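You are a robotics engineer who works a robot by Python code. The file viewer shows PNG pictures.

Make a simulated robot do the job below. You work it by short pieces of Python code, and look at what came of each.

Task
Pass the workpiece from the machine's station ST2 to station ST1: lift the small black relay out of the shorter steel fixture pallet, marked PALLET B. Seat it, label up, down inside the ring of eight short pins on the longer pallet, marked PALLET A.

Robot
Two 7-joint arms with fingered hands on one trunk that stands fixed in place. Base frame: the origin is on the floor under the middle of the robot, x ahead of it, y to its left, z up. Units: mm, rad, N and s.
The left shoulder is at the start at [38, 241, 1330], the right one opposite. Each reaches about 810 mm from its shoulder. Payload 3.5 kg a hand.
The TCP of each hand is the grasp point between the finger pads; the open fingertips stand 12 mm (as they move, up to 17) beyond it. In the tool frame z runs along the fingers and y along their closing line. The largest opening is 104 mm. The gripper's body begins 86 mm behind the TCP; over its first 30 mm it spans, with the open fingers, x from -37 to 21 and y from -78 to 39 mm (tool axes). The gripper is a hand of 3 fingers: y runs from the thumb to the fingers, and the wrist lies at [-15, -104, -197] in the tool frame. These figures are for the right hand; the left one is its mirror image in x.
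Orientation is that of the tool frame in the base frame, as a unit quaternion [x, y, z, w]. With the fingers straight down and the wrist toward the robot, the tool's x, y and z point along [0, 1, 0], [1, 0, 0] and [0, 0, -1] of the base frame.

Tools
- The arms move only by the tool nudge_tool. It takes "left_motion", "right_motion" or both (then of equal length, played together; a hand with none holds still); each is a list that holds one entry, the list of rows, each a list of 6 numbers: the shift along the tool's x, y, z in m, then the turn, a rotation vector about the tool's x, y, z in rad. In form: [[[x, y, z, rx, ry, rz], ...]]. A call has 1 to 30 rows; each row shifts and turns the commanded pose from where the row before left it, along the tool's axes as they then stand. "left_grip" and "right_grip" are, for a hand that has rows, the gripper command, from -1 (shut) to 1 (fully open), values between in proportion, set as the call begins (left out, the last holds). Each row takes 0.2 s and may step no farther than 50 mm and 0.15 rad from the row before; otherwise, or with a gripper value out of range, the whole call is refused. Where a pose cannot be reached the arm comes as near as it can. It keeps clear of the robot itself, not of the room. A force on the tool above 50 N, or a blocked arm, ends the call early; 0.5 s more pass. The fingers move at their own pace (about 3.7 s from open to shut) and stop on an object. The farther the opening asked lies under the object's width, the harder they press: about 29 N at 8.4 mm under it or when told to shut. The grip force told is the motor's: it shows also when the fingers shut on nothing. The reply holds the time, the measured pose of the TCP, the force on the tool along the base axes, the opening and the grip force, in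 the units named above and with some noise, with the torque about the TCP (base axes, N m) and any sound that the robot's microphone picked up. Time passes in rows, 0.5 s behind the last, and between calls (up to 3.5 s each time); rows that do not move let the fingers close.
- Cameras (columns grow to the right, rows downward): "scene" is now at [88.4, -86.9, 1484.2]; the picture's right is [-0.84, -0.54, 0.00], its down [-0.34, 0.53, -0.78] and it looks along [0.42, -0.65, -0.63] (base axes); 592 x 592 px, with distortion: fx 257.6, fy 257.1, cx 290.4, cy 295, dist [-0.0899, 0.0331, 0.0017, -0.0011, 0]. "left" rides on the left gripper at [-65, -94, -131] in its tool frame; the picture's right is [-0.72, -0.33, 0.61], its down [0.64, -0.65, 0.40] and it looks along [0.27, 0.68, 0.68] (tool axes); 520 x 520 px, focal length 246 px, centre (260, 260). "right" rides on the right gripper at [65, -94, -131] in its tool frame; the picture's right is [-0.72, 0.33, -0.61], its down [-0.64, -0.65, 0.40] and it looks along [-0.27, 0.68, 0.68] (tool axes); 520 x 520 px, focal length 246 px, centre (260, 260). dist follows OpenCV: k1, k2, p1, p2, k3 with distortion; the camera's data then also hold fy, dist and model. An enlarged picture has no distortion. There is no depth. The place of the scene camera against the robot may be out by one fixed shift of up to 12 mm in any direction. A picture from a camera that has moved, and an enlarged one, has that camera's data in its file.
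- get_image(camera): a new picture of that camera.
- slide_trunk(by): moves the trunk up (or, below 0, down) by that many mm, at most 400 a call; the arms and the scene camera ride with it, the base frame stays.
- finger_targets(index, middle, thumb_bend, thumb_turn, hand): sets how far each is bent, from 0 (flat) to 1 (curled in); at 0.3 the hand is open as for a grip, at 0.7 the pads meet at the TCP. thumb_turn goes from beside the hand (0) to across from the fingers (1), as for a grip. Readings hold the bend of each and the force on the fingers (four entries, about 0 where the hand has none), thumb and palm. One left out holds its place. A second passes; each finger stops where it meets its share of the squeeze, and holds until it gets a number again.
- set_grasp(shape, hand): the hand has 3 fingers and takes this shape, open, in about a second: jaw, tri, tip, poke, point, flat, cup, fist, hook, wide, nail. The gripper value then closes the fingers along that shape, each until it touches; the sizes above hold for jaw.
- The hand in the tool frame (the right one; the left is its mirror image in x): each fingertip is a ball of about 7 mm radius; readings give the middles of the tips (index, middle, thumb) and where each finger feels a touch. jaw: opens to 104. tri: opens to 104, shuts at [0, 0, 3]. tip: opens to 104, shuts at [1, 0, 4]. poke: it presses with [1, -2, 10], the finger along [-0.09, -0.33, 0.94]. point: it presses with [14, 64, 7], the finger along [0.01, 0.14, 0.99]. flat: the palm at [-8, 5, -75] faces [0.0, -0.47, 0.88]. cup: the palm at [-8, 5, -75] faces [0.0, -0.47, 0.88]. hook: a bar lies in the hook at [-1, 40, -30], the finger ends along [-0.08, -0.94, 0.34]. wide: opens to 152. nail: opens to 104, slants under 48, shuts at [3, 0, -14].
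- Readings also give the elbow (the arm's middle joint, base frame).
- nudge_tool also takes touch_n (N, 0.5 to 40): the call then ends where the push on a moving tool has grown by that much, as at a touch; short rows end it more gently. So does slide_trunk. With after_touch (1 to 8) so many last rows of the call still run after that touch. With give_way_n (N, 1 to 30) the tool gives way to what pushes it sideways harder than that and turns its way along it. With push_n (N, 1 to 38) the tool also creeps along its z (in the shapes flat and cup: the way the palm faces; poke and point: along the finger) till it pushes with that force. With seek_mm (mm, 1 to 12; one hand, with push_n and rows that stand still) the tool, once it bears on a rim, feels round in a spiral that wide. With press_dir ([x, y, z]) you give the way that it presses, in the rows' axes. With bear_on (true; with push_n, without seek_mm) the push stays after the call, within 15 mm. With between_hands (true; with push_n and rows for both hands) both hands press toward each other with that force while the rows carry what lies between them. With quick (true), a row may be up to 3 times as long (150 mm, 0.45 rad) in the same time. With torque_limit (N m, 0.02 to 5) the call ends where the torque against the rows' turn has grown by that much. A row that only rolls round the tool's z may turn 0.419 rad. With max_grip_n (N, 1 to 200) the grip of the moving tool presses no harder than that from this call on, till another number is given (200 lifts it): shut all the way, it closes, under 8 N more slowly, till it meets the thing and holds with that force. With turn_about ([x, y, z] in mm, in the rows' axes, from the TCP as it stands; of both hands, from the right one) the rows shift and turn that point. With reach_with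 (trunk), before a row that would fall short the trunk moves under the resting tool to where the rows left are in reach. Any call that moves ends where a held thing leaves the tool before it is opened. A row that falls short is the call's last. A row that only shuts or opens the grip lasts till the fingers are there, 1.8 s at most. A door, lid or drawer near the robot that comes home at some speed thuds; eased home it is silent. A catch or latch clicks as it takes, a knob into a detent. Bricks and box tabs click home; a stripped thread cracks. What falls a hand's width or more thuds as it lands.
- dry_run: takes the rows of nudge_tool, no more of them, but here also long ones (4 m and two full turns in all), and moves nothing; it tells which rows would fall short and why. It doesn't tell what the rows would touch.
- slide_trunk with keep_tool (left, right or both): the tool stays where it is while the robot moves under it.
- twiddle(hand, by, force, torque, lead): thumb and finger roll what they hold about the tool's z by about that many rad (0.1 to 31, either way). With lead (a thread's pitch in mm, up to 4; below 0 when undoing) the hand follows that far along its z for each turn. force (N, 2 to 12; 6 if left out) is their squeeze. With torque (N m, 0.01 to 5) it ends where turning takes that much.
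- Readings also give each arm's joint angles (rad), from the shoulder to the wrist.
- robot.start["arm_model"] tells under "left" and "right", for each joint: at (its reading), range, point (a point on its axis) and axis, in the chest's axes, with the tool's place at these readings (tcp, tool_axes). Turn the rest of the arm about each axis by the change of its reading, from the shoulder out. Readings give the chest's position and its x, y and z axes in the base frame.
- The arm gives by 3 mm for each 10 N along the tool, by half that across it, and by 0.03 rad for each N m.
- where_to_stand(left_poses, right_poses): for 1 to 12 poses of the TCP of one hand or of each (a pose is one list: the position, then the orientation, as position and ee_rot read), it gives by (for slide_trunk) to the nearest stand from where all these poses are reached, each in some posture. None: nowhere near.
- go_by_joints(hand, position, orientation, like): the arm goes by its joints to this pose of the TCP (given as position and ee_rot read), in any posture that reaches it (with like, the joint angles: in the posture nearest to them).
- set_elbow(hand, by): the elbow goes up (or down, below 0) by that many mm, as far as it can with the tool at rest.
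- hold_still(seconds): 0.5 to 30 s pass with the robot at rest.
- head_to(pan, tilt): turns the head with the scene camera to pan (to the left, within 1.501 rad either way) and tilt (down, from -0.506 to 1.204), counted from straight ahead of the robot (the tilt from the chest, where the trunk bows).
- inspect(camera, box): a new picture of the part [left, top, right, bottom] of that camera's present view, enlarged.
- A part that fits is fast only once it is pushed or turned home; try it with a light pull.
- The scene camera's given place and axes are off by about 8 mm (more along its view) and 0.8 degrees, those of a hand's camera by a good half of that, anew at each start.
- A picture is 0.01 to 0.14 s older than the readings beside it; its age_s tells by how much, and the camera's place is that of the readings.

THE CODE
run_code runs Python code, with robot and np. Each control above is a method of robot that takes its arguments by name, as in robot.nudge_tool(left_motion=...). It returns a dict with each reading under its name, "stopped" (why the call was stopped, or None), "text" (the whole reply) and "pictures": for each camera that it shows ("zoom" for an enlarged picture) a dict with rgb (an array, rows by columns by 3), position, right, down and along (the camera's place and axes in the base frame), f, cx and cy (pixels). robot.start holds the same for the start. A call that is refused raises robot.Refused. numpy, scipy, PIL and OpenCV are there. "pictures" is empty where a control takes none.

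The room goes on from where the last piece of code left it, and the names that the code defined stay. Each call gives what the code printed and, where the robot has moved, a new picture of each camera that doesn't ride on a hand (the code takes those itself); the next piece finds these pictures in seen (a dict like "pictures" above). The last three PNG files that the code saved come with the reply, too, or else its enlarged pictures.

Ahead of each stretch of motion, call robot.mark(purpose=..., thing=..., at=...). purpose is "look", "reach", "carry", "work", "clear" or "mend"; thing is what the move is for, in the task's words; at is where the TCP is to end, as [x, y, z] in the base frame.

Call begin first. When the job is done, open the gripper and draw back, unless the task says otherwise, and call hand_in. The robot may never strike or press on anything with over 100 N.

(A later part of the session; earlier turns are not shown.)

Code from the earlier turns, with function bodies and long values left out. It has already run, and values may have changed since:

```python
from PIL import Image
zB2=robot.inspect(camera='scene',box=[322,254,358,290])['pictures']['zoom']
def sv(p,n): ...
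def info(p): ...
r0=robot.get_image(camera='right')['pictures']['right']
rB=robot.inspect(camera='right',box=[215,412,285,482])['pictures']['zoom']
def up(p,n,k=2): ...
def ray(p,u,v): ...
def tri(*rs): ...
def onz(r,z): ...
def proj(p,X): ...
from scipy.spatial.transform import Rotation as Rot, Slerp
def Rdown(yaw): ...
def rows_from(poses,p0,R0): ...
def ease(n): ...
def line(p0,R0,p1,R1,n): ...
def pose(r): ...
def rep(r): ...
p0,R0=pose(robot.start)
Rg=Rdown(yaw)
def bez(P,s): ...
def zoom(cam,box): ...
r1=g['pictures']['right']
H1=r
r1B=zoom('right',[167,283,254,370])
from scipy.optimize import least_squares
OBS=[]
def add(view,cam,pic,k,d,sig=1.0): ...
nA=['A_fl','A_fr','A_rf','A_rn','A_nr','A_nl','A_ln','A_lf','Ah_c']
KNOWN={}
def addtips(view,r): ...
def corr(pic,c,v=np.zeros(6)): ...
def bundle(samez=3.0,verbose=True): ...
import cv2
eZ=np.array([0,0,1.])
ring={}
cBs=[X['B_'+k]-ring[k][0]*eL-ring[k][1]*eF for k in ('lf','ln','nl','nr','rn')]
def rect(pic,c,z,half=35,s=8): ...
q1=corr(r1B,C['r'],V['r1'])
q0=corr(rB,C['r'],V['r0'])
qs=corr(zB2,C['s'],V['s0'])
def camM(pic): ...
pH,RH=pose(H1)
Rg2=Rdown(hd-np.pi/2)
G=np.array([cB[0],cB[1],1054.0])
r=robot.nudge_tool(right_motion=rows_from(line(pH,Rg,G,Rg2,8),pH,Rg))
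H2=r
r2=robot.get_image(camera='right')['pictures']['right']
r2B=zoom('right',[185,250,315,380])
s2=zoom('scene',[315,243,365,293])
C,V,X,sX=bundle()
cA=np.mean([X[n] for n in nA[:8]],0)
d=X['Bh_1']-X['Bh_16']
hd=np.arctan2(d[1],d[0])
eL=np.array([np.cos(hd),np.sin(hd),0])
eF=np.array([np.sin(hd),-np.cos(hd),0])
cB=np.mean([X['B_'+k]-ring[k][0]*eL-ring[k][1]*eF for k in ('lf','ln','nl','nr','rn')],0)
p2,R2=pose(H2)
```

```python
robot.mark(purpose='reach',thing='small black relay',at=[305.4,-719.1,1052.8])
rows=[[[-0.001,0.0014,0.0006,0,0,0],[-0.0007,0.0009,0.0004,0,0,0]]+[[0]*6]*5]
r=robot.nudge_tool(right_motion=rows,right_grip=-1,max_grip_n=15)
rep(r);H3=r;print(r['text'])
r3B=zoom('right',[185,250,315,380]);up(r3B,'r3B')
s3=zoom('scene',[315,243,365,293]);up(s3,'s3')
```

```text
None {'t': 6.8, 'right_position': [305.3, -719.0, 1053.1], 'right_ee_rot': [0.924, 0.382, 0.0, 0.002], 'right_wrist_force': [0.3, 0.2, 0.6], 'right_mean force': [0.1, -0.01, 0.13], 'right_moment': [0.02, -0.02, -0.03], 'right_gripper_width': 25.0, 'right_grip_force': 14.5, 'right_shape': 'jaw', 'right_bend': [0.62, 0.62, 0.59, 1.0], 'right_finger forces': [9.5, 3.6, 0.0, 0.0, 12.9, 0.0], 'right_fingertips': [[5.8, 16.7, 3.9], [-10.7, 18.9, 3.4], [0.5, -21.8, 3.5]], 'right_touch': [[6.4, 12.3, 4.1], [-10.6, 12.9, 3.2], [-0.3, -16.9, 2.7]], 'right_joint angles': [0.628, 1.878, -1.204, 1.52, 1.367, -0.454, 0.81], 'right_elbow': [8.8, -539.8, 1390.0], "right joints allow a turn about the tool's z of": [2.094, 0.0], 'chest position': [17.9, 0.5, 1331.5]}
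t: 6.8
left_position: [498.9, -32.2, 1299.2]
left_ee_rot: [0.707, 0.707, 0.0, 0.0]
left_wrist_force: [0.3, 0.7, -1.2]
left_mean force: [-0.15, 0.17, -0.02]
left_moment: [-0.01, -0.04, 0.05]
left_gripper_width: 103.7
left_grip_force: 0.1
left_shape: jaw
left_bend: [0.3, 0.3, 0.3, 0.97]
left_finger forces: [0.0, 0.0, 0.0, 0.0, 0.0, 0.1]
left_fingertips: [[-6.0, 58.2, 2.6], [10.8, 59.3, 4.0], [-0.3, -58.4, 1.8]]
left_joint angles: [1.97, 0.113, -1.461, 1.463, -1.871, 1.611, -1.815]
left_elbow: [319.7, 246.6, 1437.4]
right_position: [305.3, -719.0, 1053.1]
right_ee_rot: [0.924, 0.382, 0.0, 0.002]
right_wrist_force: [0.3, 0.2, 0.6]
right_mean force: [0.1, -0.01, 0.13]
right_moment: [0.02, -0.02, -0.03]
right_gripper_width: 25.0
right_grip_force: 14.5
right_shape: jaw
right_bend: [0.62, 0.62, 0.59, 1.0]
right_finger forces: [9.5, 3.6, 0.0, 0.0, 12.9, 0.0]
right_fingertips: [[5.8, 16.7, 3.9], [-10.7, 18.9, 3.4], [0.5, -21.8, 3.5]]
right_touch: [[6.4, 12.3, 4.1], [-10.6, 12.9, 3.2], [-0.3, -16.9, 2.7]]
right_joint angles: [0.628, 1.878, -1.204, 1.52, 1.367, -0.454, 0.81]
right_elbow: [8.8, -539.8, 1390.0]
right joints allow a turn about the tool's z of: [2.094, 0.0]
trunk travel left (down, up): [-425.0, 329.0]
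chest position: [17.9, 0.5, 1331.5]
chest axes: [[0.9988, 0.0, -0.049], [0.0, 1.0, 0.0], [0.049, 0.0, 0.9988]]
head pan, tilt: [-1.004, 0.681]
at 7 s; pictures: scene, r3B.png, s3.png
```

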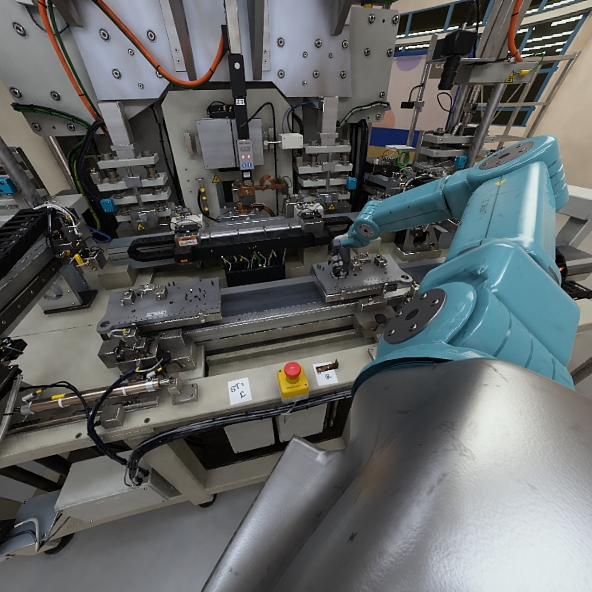

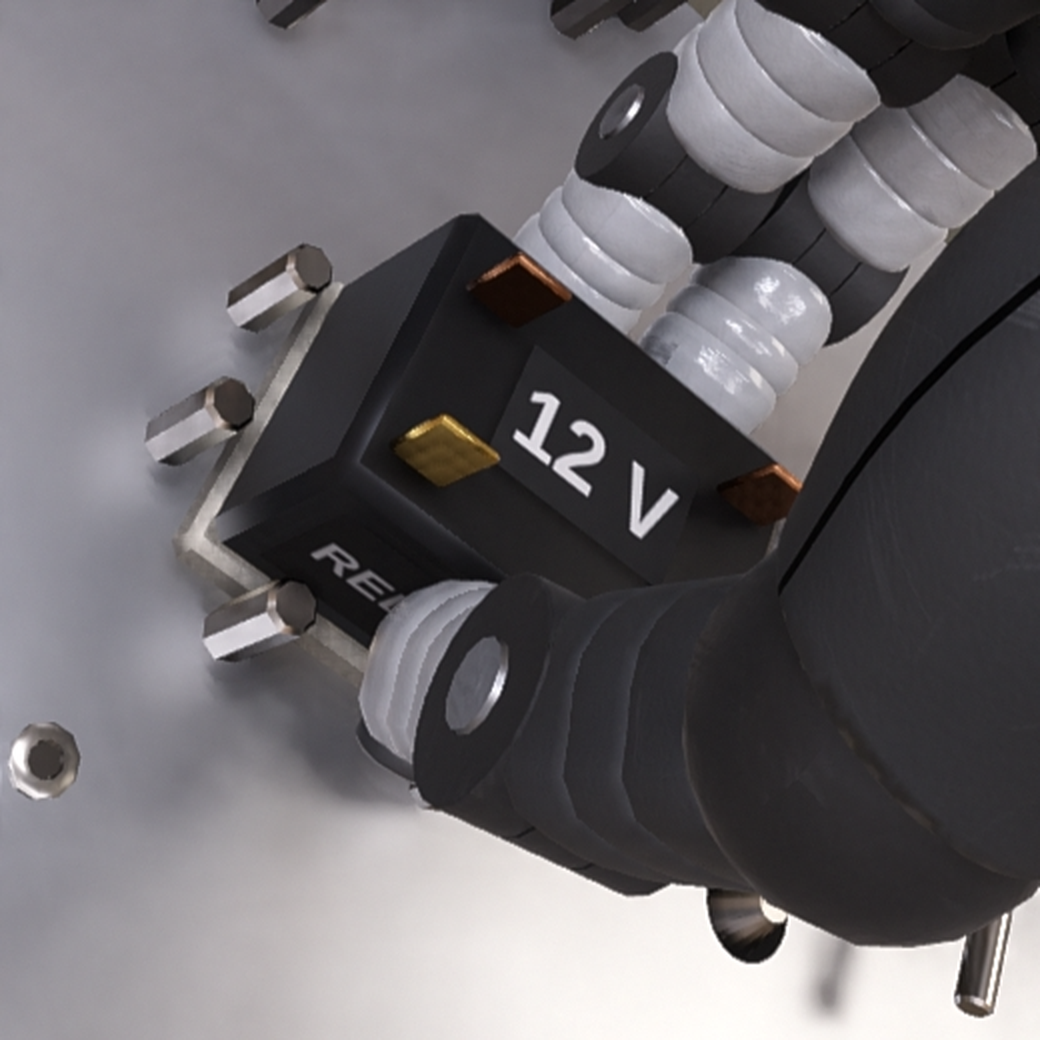

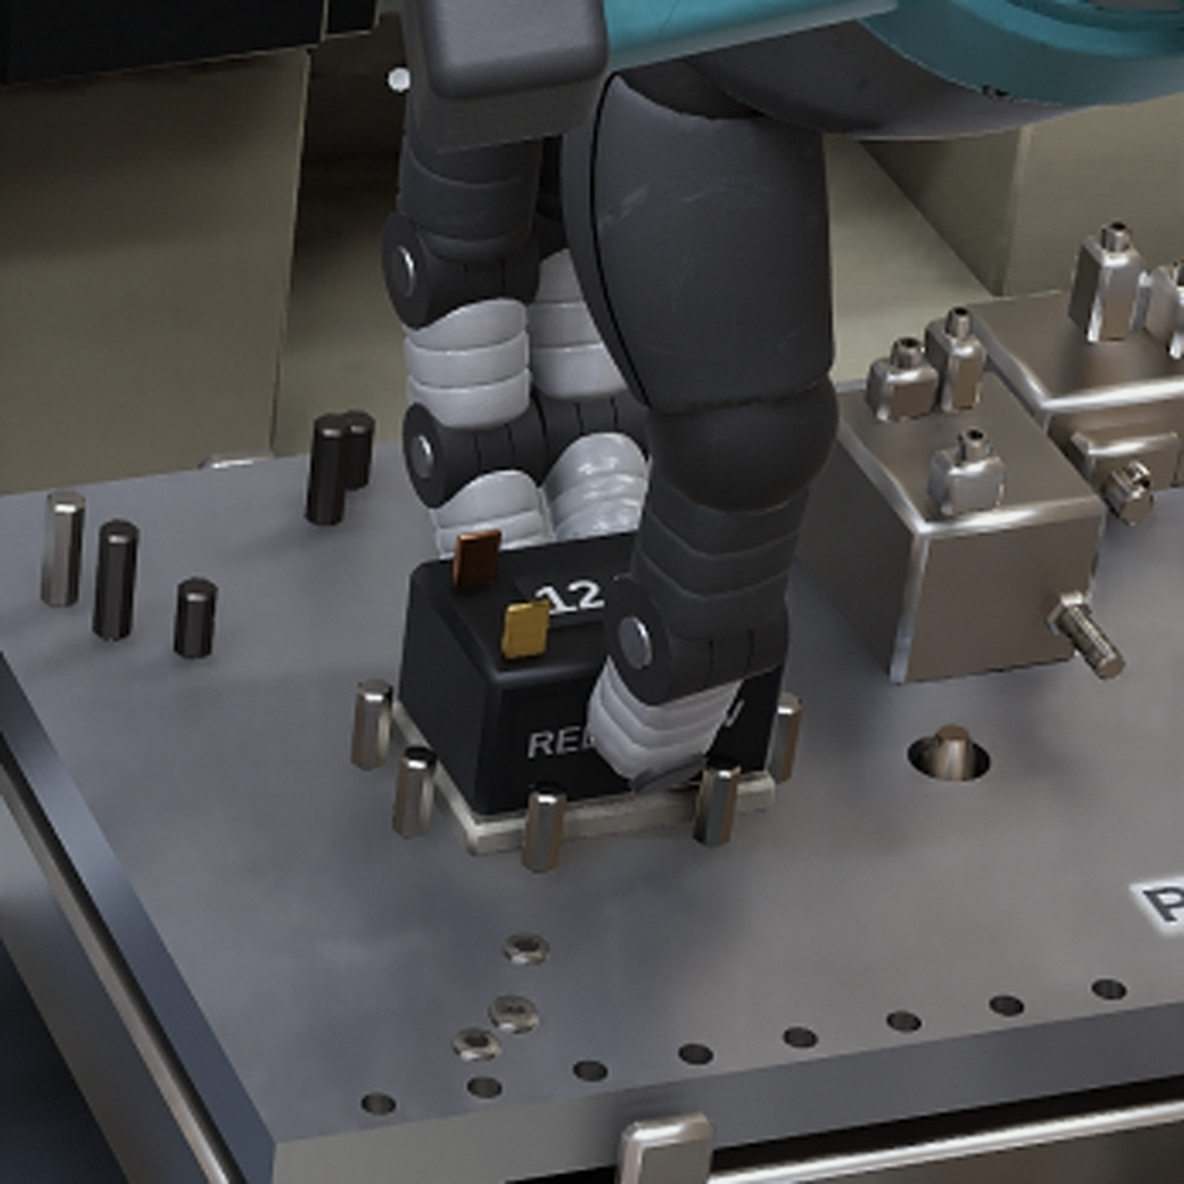

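```python
p3,R3=pose(H3)
Rc=Rg2
hovA=np.array([cA[0],cA[1],1077.])+1.3*eF
pts=[p3+[0,0,h]+0.3*eF for h in (2,7,14,24)]
a=pts[-1]
ctrl=[a,a+[0,0,45],a+[0,0,45]+eL*60,hovA+[0,0,45]-eL*60,hovA+[0,0,40],hovA]
ss=np.linspace(0,1,600);cur=np.array([bez(ctrl,s) for s in ss]);L=np.r_[0,np.cumsum(np.linalg.norm(np.diff(cur,axis=0),axis=1))]
steps=np.array([13,17,23,30,37,41,43,43,42,39,34,28,22,16,12,8,5,2.]);steps*=L[-1]/steps.sum()
for l in np.cumsum(steps): pts.append(np.array([np.interp(l,L,cur[:,k]) for k in range(3)]))
print(np.array([(q-p3)@np.array([eL,eF,eZ]).T for q in pts]).round(1))
rows=rows_from([(q,Rc) for q in pts],p3,Rc)
dr=robot.dry_run(right_motion=rows)['text'];print(dr)
if dr.startswith('every row'):
    robot.mark(purpose='carry',thing='small black relay',at=[float(v) for v in hovA])
    r=robot.nudge_tool(right_motion=rows);rep(r);H4=r;print(hovA)
    r4B=zoom('right',[185,250,315,380]);r4=zoom('right',[170,265,300,395]);up(r4,'r4')
    s4=zoom('scene',[170,262,220,312]);up(s4,'s4');up(r4B,'r4B')
```

```text
[[  0.    0.3   2. ]
 [  0.    0.3   7. ]
 [  0.    0.3  14. ]
 [  0.    0.3  24. ]
 [  3.    0.3  36.8]
 [ 16.    0.3  47.9]
 [ 38.3   0.3  55.1]
 [ 68.6   0.3  59.9]
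 [106.3   0.4  63. ]
 [148.2   0.4  64.7]
 [192.1   0.4  65.4]
 [236.1   0.5  65.1]
 [279.    0.5  64.1]
 [318.9   0.5  62.1]
 [353.5   0.6  59.3]
 [381.9   0.6  55.7]
 [403.9   0.6  51. ]
 [419.2   0.6  45.3]
 [429.    0.6  38.1]
 [433.    0.6  31. ]
 [433.9   0.6  25.9]
 [433.9   0.6  23.9]]
every row is in reach
right fingertips at the last pose, as now bent (base frame): [[628.0, -420.0, 1074.0], [617.0, -433.0, 1075.0], [596.0, -397.0, 1075.0]]
None {'t': 11.7, 'right_position': [612.4, -411.8, 1077.5], 'right_ee_rot': [0.924, 0.382, -0.001, 0.002], 'right_wrist_force': [-1.1, -0.3, -0.4], 'right_moment': [0.02, -0.04, 0.0], 'right_gripper_width': 24.5, 'right_grip_force': 14.9, 'right_shape': 'jaw', 'right_bend': [0.62, 0.62, 0.59, 1.0], 'right_finger forces': [9.7, 4.0, 0.1, 0.0, 13.6, 0.0], 'right_fingertips': [[5.8, 16.7, 3.9], [-10.7, 18.9, 3.4], [0.5, -21.8, 3.5]], 'right_touch': [[5.3, 12.9, 4.3], [-11.3, 12.8, 4.3], [0.1, -17.2, 2.8]], 'right_joint angles': [1.094, 0.686, -0.799, 1.246, 0.469, -1.503, 1.075], 'right_elbow': [260.2, -416.4, 1222.5], "right joints allow a turn about the tool's z of": [0.873, -1.571], 'chest position': [18.0, 0.4, 1331.2]}
[ 611.7025 -411.7475 1077.    ]
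at 12 s; pictures: scene, r4.png, s4.png, r4B.png
```

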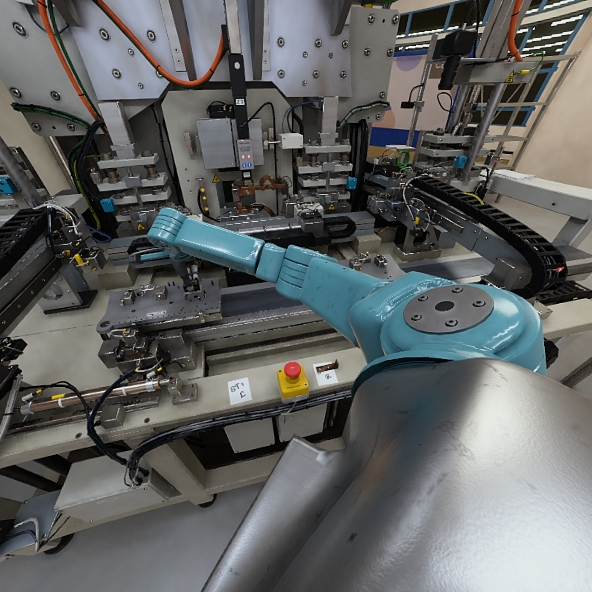

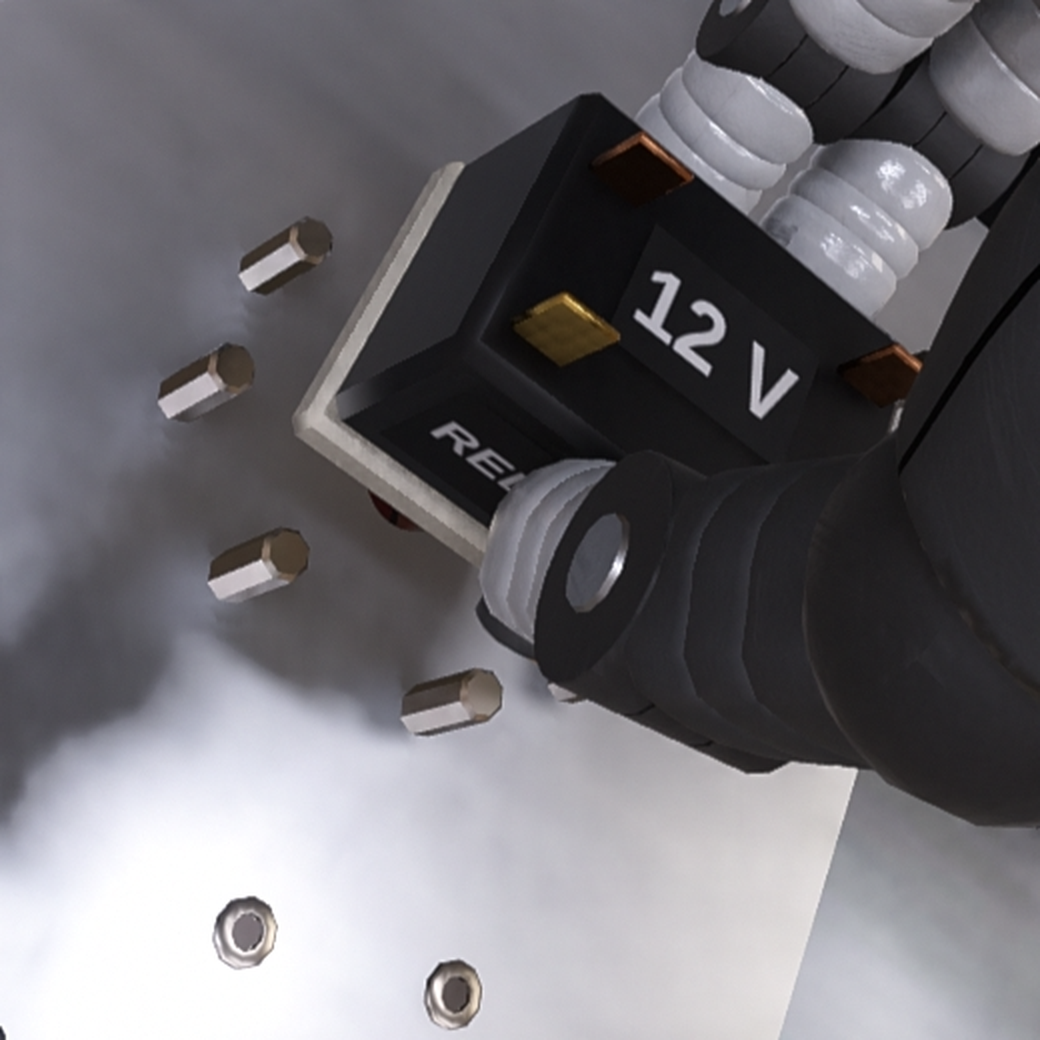

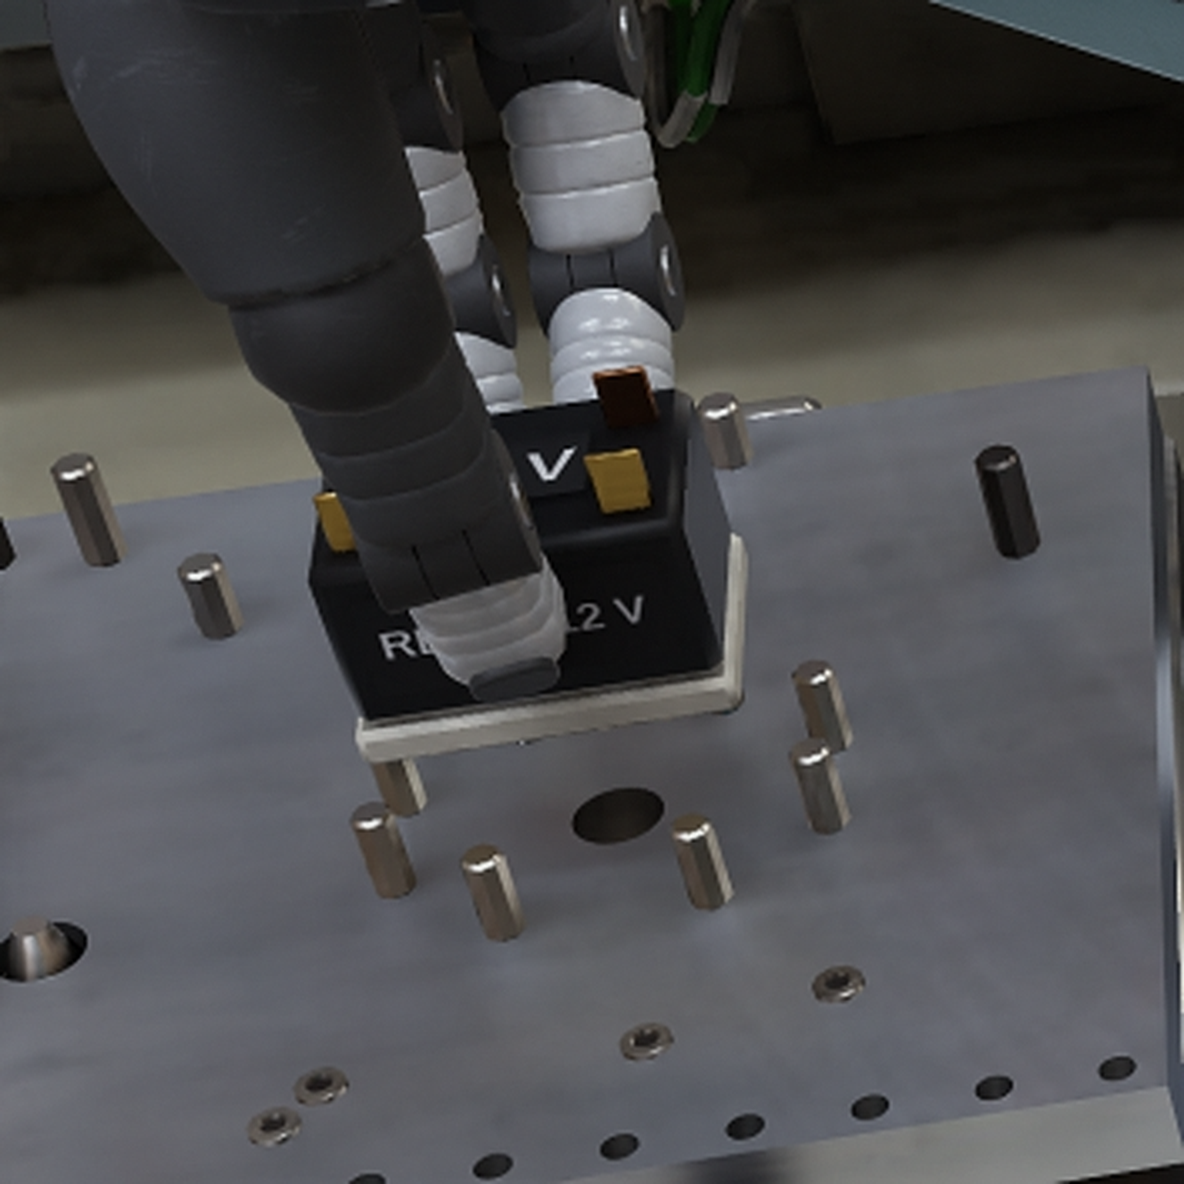

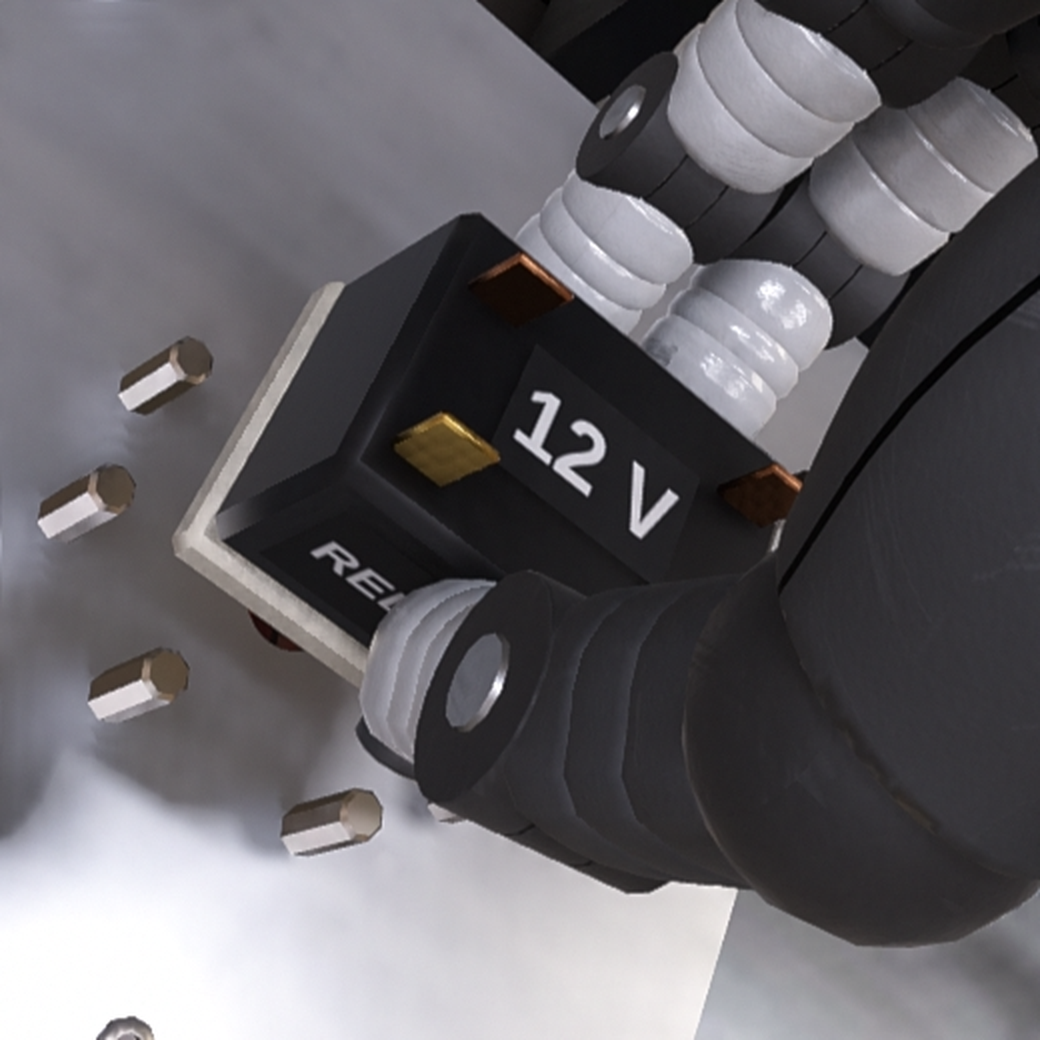

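```python
OBS[:]=[o for o in OBS if not (o[0]=='T_nr' and o[1]=='r2')]
add('r3','r',r3B,2,dict(B_lf=(312,269),B_ln=(233,403),B_nl=(295,606),Bs1=(46,760)),1.3)
add('r4','r',r4,2,dict(A_lf=(314,239),A_ln=(235,366),A_nl=(289,552),A_nr=(483,693),As2=(247,931),As1=(455,994)),1.3)
add('s4','s',s4,2,dict(A_ln=(372,813),A_nl=(483,855),A_nr=(692,824),A_rn=(811,748),A_rf=(813,671),Ah_c=(618,815),As2=(646,1041),As1=(838,982),Ah_1=(1117,1068),Ah_2=(994,1087),Ah_3=(869,1107),Ah_4=(745,1126),Ah_5=(619,1146),Ah_6=(492,1166),Abp=(997,456),Ap1=(201,563),Ap2=(73,463),Ah_cfr=(1146,367)),1.3)
C,V,X,sX=bundle()
cA=np.mean([X[n] for n in nA[:8]],0);print('cA',cA,X['Ah_c'],X['Bh_1'],X['B_lf'])
dA=X['Ah_6']-X['Ah_1'];print('headA',np.degrees(np.arctan2(dA[1],dA[0])))
dA=X['A_lf']+X['A_ln']-X['A_rf']-X['A_rn'];print('headA',np.degrees(np.arctan2(dA[1],dA[0])))
cR=np.mean([X[n] for n in('L_fl','L_fr','L_nl','L_nr')],0)
cB=np.mean([X['B_'+k]-ring[k][0]*eL-ring[k][1]*eF for k in ('lf','ln','nl','nr','rn')],0);print('label',cR,'cB',cB)
base=np.array([cB[0],cB[1],X['Bh_1'][2]])
model={n:X[n]-base for n in X if n[:2] in('T_','L_')}
q3=corr(r3B,C['r'],V['r3']);q4=corr(r4B,C['r'],V['r4']);qs4=corr(s4,C['s'],V['s4']);qs3=corr(s3,C['s'],V['s2'])
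oh=dict(T_nl=(472,435),T_fl=(546,275),L_fl=(535,343),L_fr=(698,478))
def fit(obs,c0,zsig):
    def f(x):
        R=Rot.from_rotvec(x[3:]);o=[proj(q,x[:3]+R.apply(model[n]))-np.array(uv)/2 for q,dd in obs for n,uv in dd.items()]
        return np.r_[np.ravel(o),x[3:5]/0.005,(x[2]-c0[2])/zsig]
    s=least_squares(f,np.r_[c0,0,0,0]);print(s.fun.round(1));return s.x
x3=fit([(q3,oh),(qs3,dict(T_nl=(527,603),T_fl=(480,532)))],base,.1);print('at B',(x3[:3]-base)@np.array([eL,eF,eZ]).T,np.degrees(x3[3:]))
c4=q4['position']+(camM(q4)*camM(q3).inv()).apply(x3[:3]-q3['position'])
baseA=np.array([cA[0],cA[1],X['Ah_c'][2]])
print('carried over',(c4-baseA)@np.array([eL,eF,eZ]).T,np.degrees((camM(q4)*camM(q3).inv()*Rot.from_rotvec(x3[3:])).as_rotvec()))
x4=fit([(q4,oh),(qs4,dict(T_nr=(612,451),T_fr=(620,369)))],c4,2);print('at A',(x4[:3]-baseA)@np.array([eL,eF,eZ]).T,np.degrees(x4[3:]))
```

```text
rms 0.335544263054413
s [-0.1096  2.5634 -7.8899 -0.0028  0.0042  0.0181] [1.6235 1.8033 1.3862 0.0024 0.0022 0.0017]
r [-1.7645 -0.6106 -1.8728 -0.0058  0.005  -0.002 ] [0.637  0.6149 1.1193 0.0023 0.0023 0.0016]
l [-2.5046 -1.3984  0.8145  0.0014 -0.0019 -0.0019] [2.7241 2.1798 2.634  0.0042 0.0046 0.0041]
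l0 [-0.0193 -0.0127  0.0045  0.0001 -0.0002 -0.0002]
r0 [ 0.0171  0.0883  0.1101 -0.0007  0.0005  0.0001]
r1 [ 0.703   0.0545 -0.0143 -0.0003  0.0019 -0.0014]
r2 [-0.0182  0.0822 -0.1505 -0.0003 -0.0001  0.0003]
r3 [-0.2368 -0.4817  0.0536  0.0016 -0.0009  0.0003]
r4 [-0.1111  0.0312 -0.0168 -0.0001 -0.0005  0.0001]
s0 [ 0.004   0.014  -0.029   0.      0.      0.0007]
s1 [ 0.006   0.0069 -0.0052 -0.0001  0.0001 -0.0001]
s2 [ 0.0084  0.0016  0.0247 -0.0003  0.0001 -0.    ]
s4 [-0.0187 -0.0166  0.0016  0.0004 -0.0001 -0.0003]
cA [ 611.146  -411.9254 1041.3935] [ 611.7551 -412.0175 1029.349 ] [ 296.3673 -638.9786 1027.7853] [ 329.1703 -706.7838 1039.1263]
headA 44.84981210704156
headA 44.8157044142904
label [ 305.1733 -718.8934 1056.2294] cB [ 305.1831 -719.1675 1039.1241]
[ 0.3 -0.3  0.6  1.   0.4  1.3 -0.7 -0.9 -0.7 -0.2 -1.2  0.3 -0.2 -0.1
  0.1]
at B [-0.5088 -0.8865  0.0111] [-0.0662 -0.0394  0.3587]
carried over [ 0.0573  0.2001 23.261 ] [-0.0593 -0.0656  0.3532]
[ 0.2  0.   0.4 -0.1  0.3  0.7  0.5 -1.1  0.1  0.9 -0.9  1.1 -0.   0.5
  0.9]
at A [ 0.8136 -1.0926 25.0211] [-0.0098  0.146   0.7068]
at 12 s; pictures: none, as the robot has not moved
```

```python
p4,R4=pose(H4)
tgt=p4-0.5*eL+0.6*eF
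Rn=Rot.from_rotvec([0,0,np.radians(-0.5)])*Rc
dz=np.cumsum([2,3,3,2.5,2.5,2.5,2.5,2,1.5,1,1,.8,.8,.8,.8,.8])
sl=Slerp([0,1],Rot.concatenate([Rc,Rn]))
ps=[(p4+(tgt-p4)*min(1,(i+1)/2)-[0,0,h],sl(min(1,(i+1)/2))) for i,h in enumerate(dz)]
robot.mark(purpose='carry',thing='small black relay',at=[float(tgt[0]),float(tgt[1]),1053.])
r=robot.nudge_tool(right_motion=rows_from(ps,p4,Rc),touch_n=3.5);rep(r);H5=r
r5B=zoom('right',[185,250,315,380]);up(r5B,'r5B')
s5=zoom('scene',[173,268,223,318]);up(s5,'s5')
```

```text
stopped in row 16 (right hand): the force on the tool changed by as much as was asked; the commanded pose now lies on the row's line, as far along as the tool got {'t': 15.6, 'right_position': [611.9, -412.0, 1052.8], 'right_ee_rot': [0.925, 0.379, 0.0, 0.001], 'right_wrist_force': [-0.1, 0.4, 1.2], 'right_moment': [-0.03, 0.03, 0.04], 'right_gripper_width': 24.3, 'right_grip_force': 14.9, 'right_shape': 'jaw', 'right_bend': [0.62, 0.62, 0.59, 1.0], 'right_finger forces': [10.3, 4.5, 0.0, 0.0, 14.9, 0.0], 'right_fingertips': [[5.8, 16.7, 3.9], [-10.3, 18.2, 3.5], [0.5, -21.8, 3.5]], 'right_touch': [[5.5, 12.8, 3.8], [-10.4, 13.7, 3.4], [0.1, -17.1, 2.8]], 'right_joint angles': [1.054, 0.675, -0.801, 1.218, 0.445, -1.454, 1.096], 'right_elbow': [257.7, -416.0, 1211.0], "right joints allow a turn about the tool's z of": [0.873, -1.571], 'chest position': [17.9, 0.6, 1331.2]}
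at 16 s; pictures: scene, r5B.png, s5.png
```

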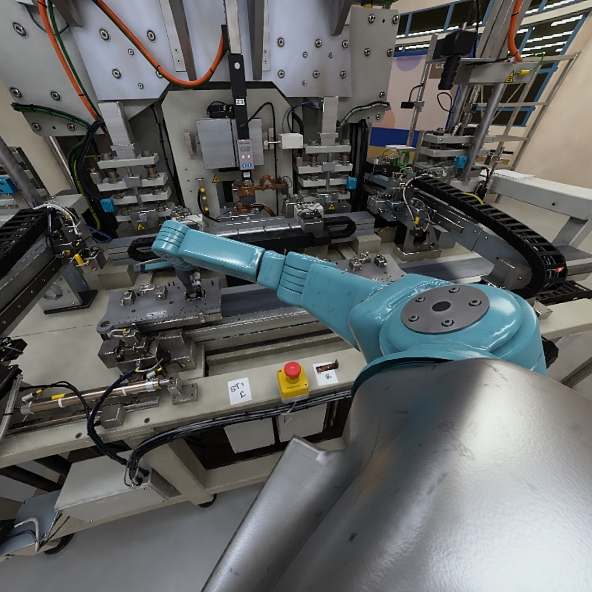

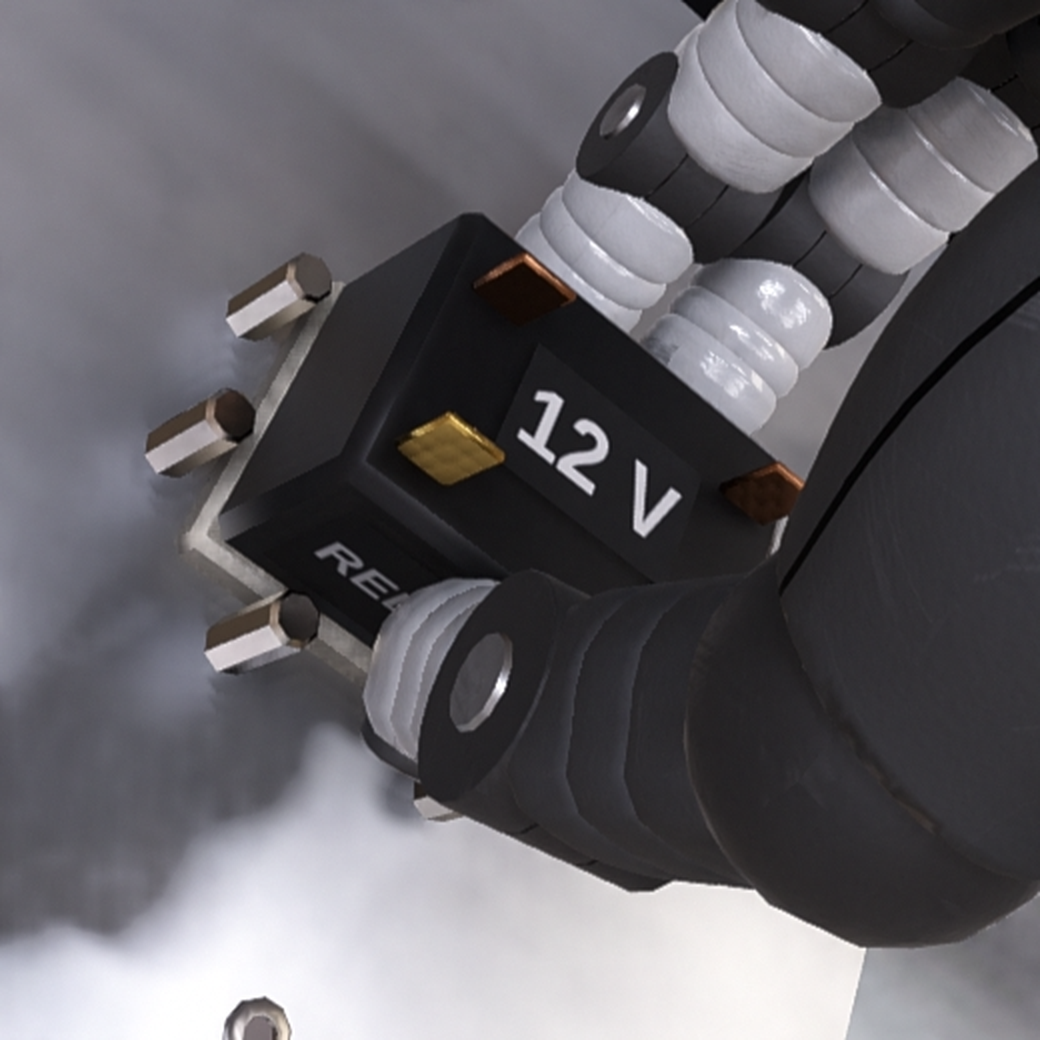

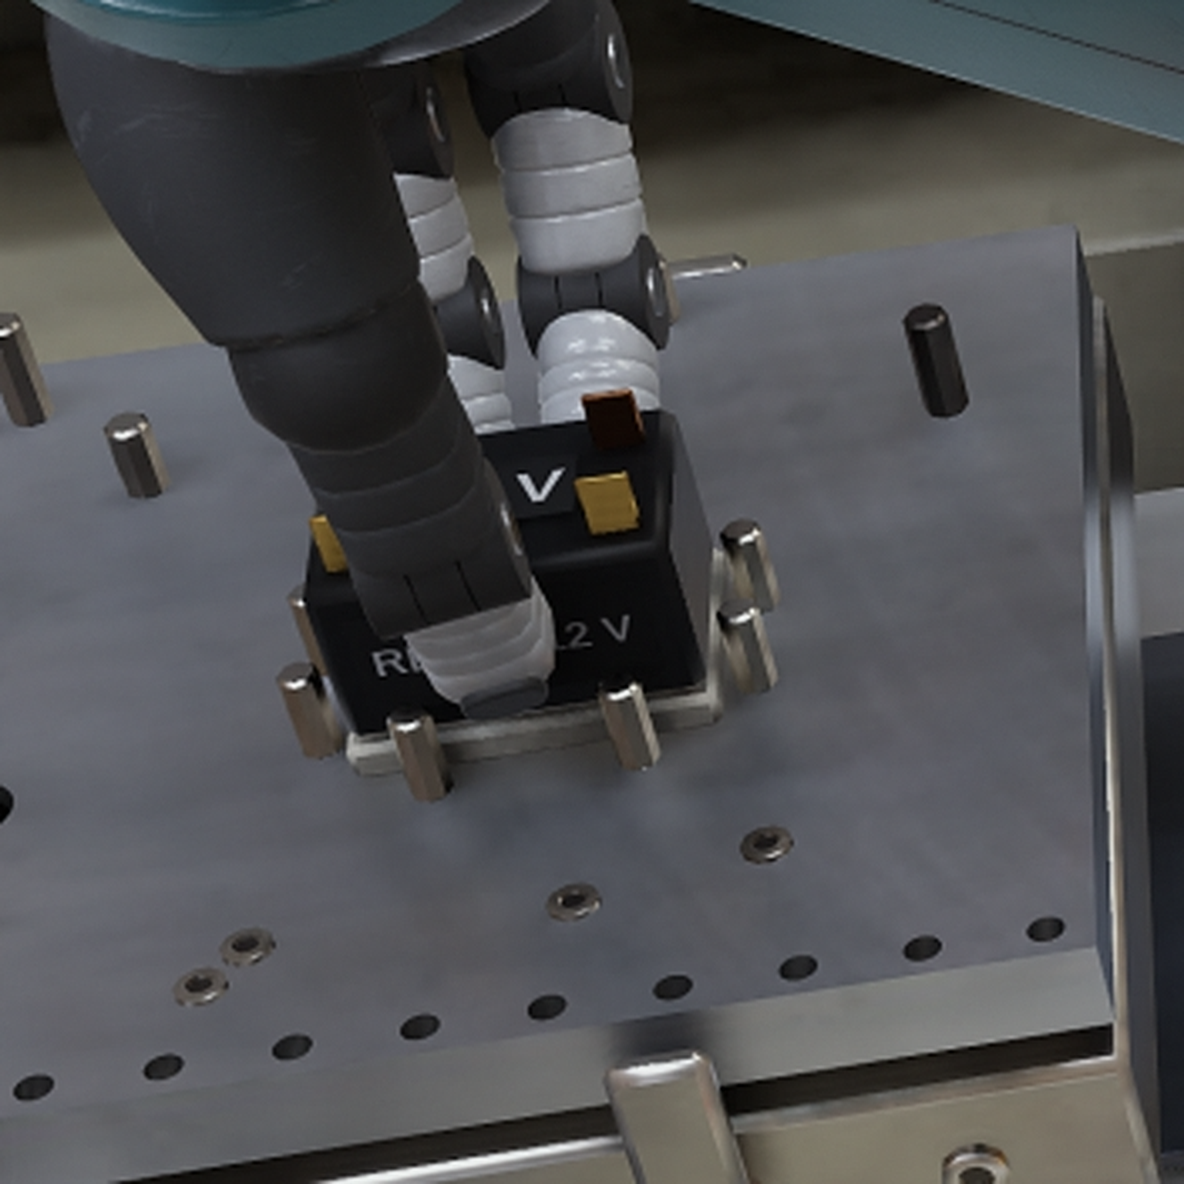

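```python
p5,R5=pose(H5)
end=p5+[0,0,160]-70*eF
ps=[(p5,Rn)]*3+[(bez([p5,p5+[0,0,70],p5+[0,0,130],end],s),Rn) for s in ease(10)]
rows=rows_from(ps,p5,Rn)
dr=robot.dry_run(right_motion=rows)['text'];print(dr)
if dr.startswith('every row'):
    robot.mark(purpose='clear',thing='small black relay',at=[float(v) for v in end])
    r=robot.nudge_tool(right_motion=rows,right_grip=1);rep(r)
    s6=zoom('scene',[173,268,223,318]);up(s6,'s6')
    r6=robot.get_image(camera='right')['pictures']['right'];u,v=proj(r6,cA)
    r6z=zoom('right',[u-45,v-45,u+45,v+45]);up(r6z,'r6z')
    s7=zoom('scene',[90,130,430,470]);up(s7,'s7')
```

```text
every row is in reach
right fingertips at the last pose, as now bent (base frame): [[579.0, -372.0, 1208.0], [567.0, -384.0, 1208.0], [547.0, -348.0, 1209.0]]
None {'t': 20.4, 'right_position': [562.2, -363.3, 1213.9], 'right_ee_rot': [0.926, 0.377, 0.001, 0.002], 'right_wrist_force': [0.2, -0.5, 0.5], 'right_moment': [0.0, 0.01, 0.0], 'right_gripper_width': 103.5, 'right_grip_force': 0.2, 'right_shape': 'jaw', 'right_bend': [0.3, 0.3, 0.3, 0.97], 'right_finger forces': [0.1, 0.0, 0.0, 0.0, 0.0, 0.1], 'right_fingertips': [[6.1, 58.9, 2.6], [-10.5, 58.1, 3.8], [0.3, -60.5, 1.8]], 'right_joint angles': [1.264, 0.709, -0.735, 1.567, 0.546, -1.946, 1.11], 'right_elbow': [271.7, -421.4, 1266.4], "right joints allow a turn about the tool's z of": [1.396, -2.094], 'chest position': [17.8, 0.5, 1331.9]}
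at 20 s; pictures: scene, s6.png, r6z.png, s7.png
```

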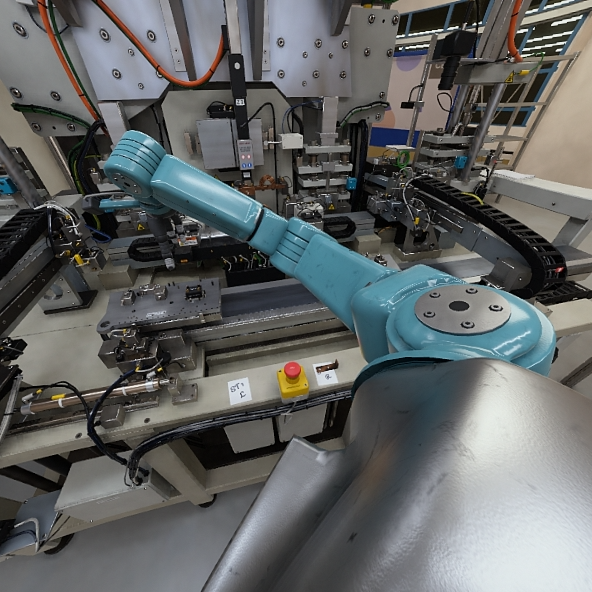

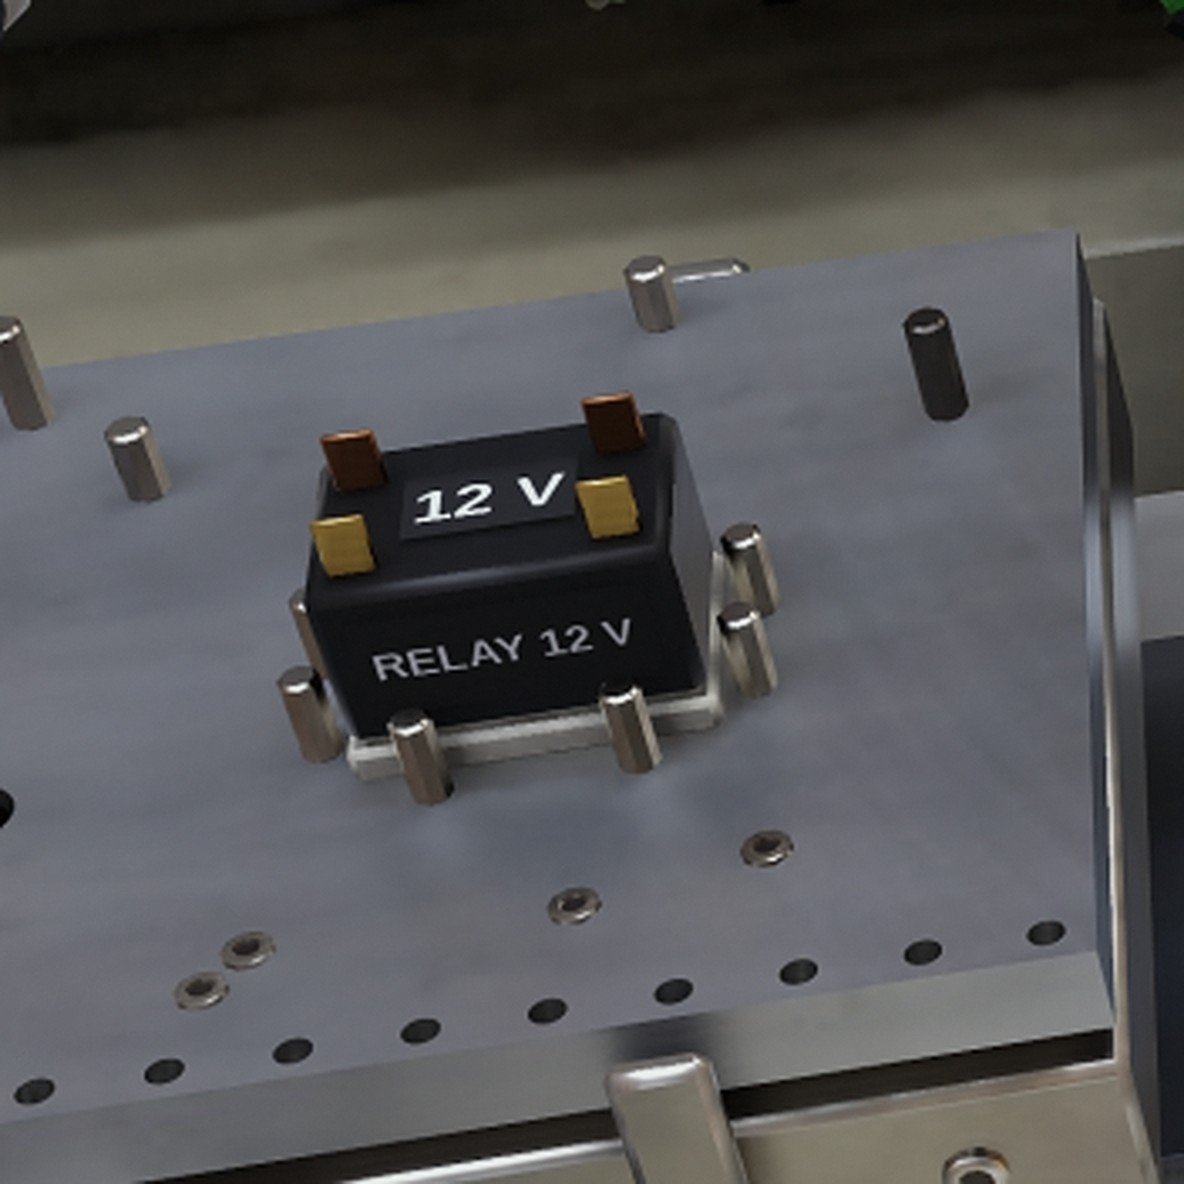

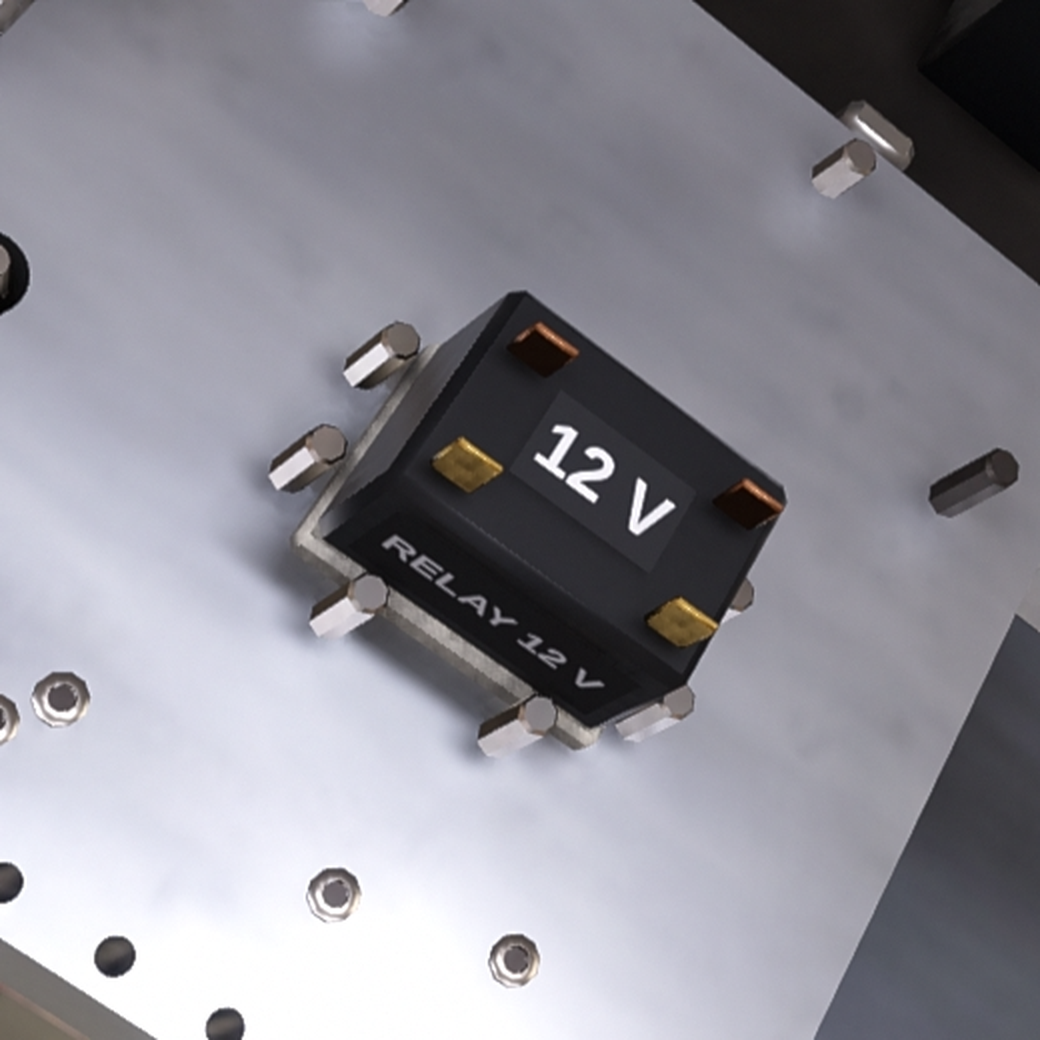

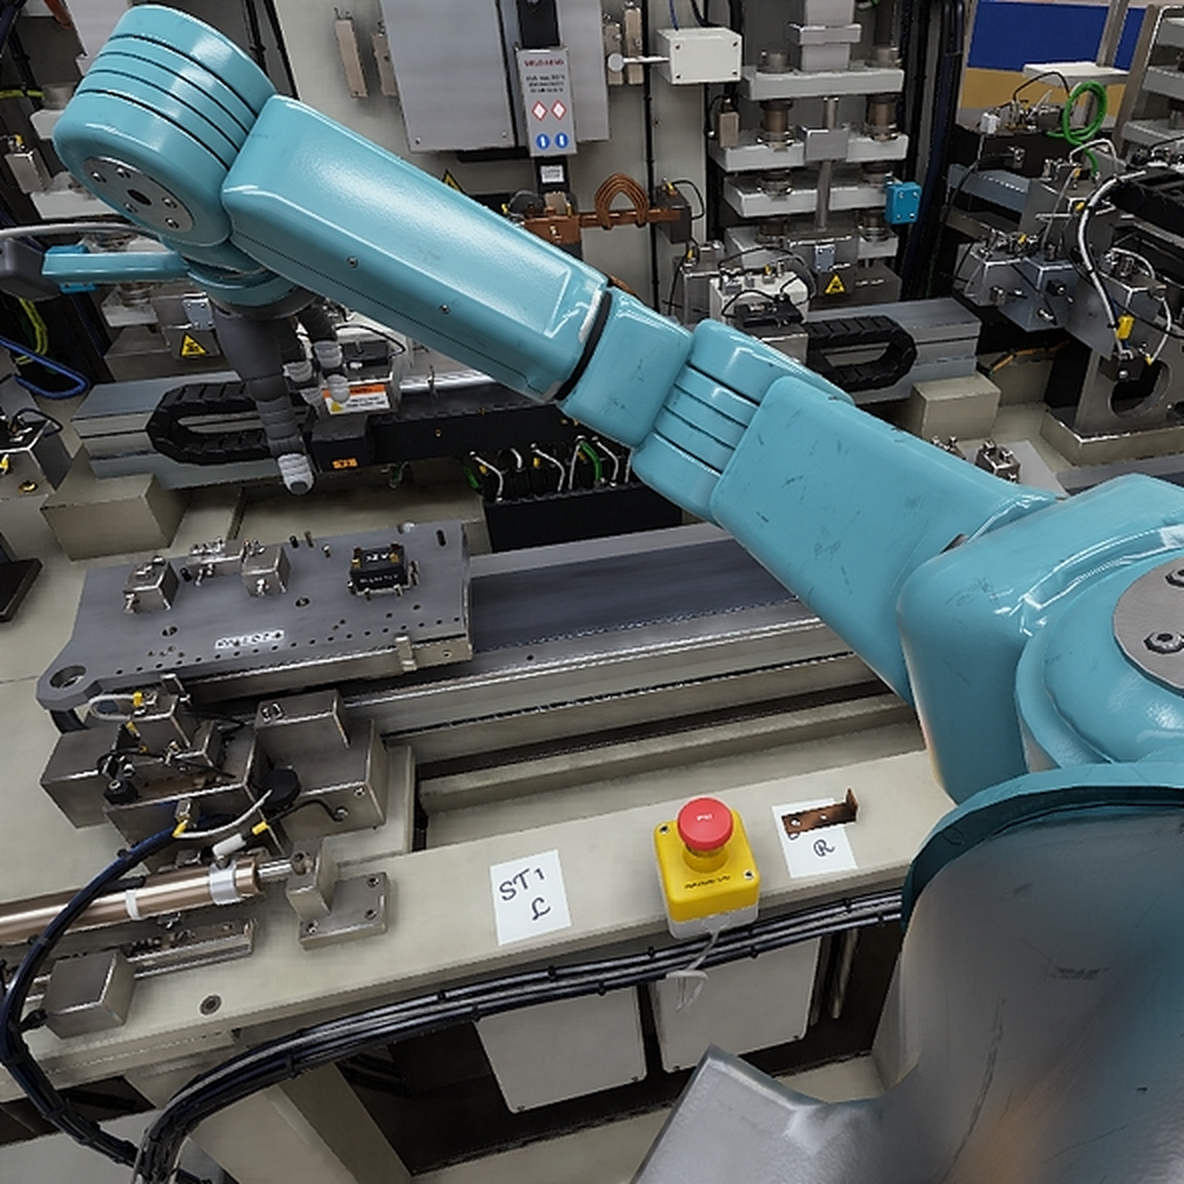

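Request:
hand_in()

```text
Handed in.
```

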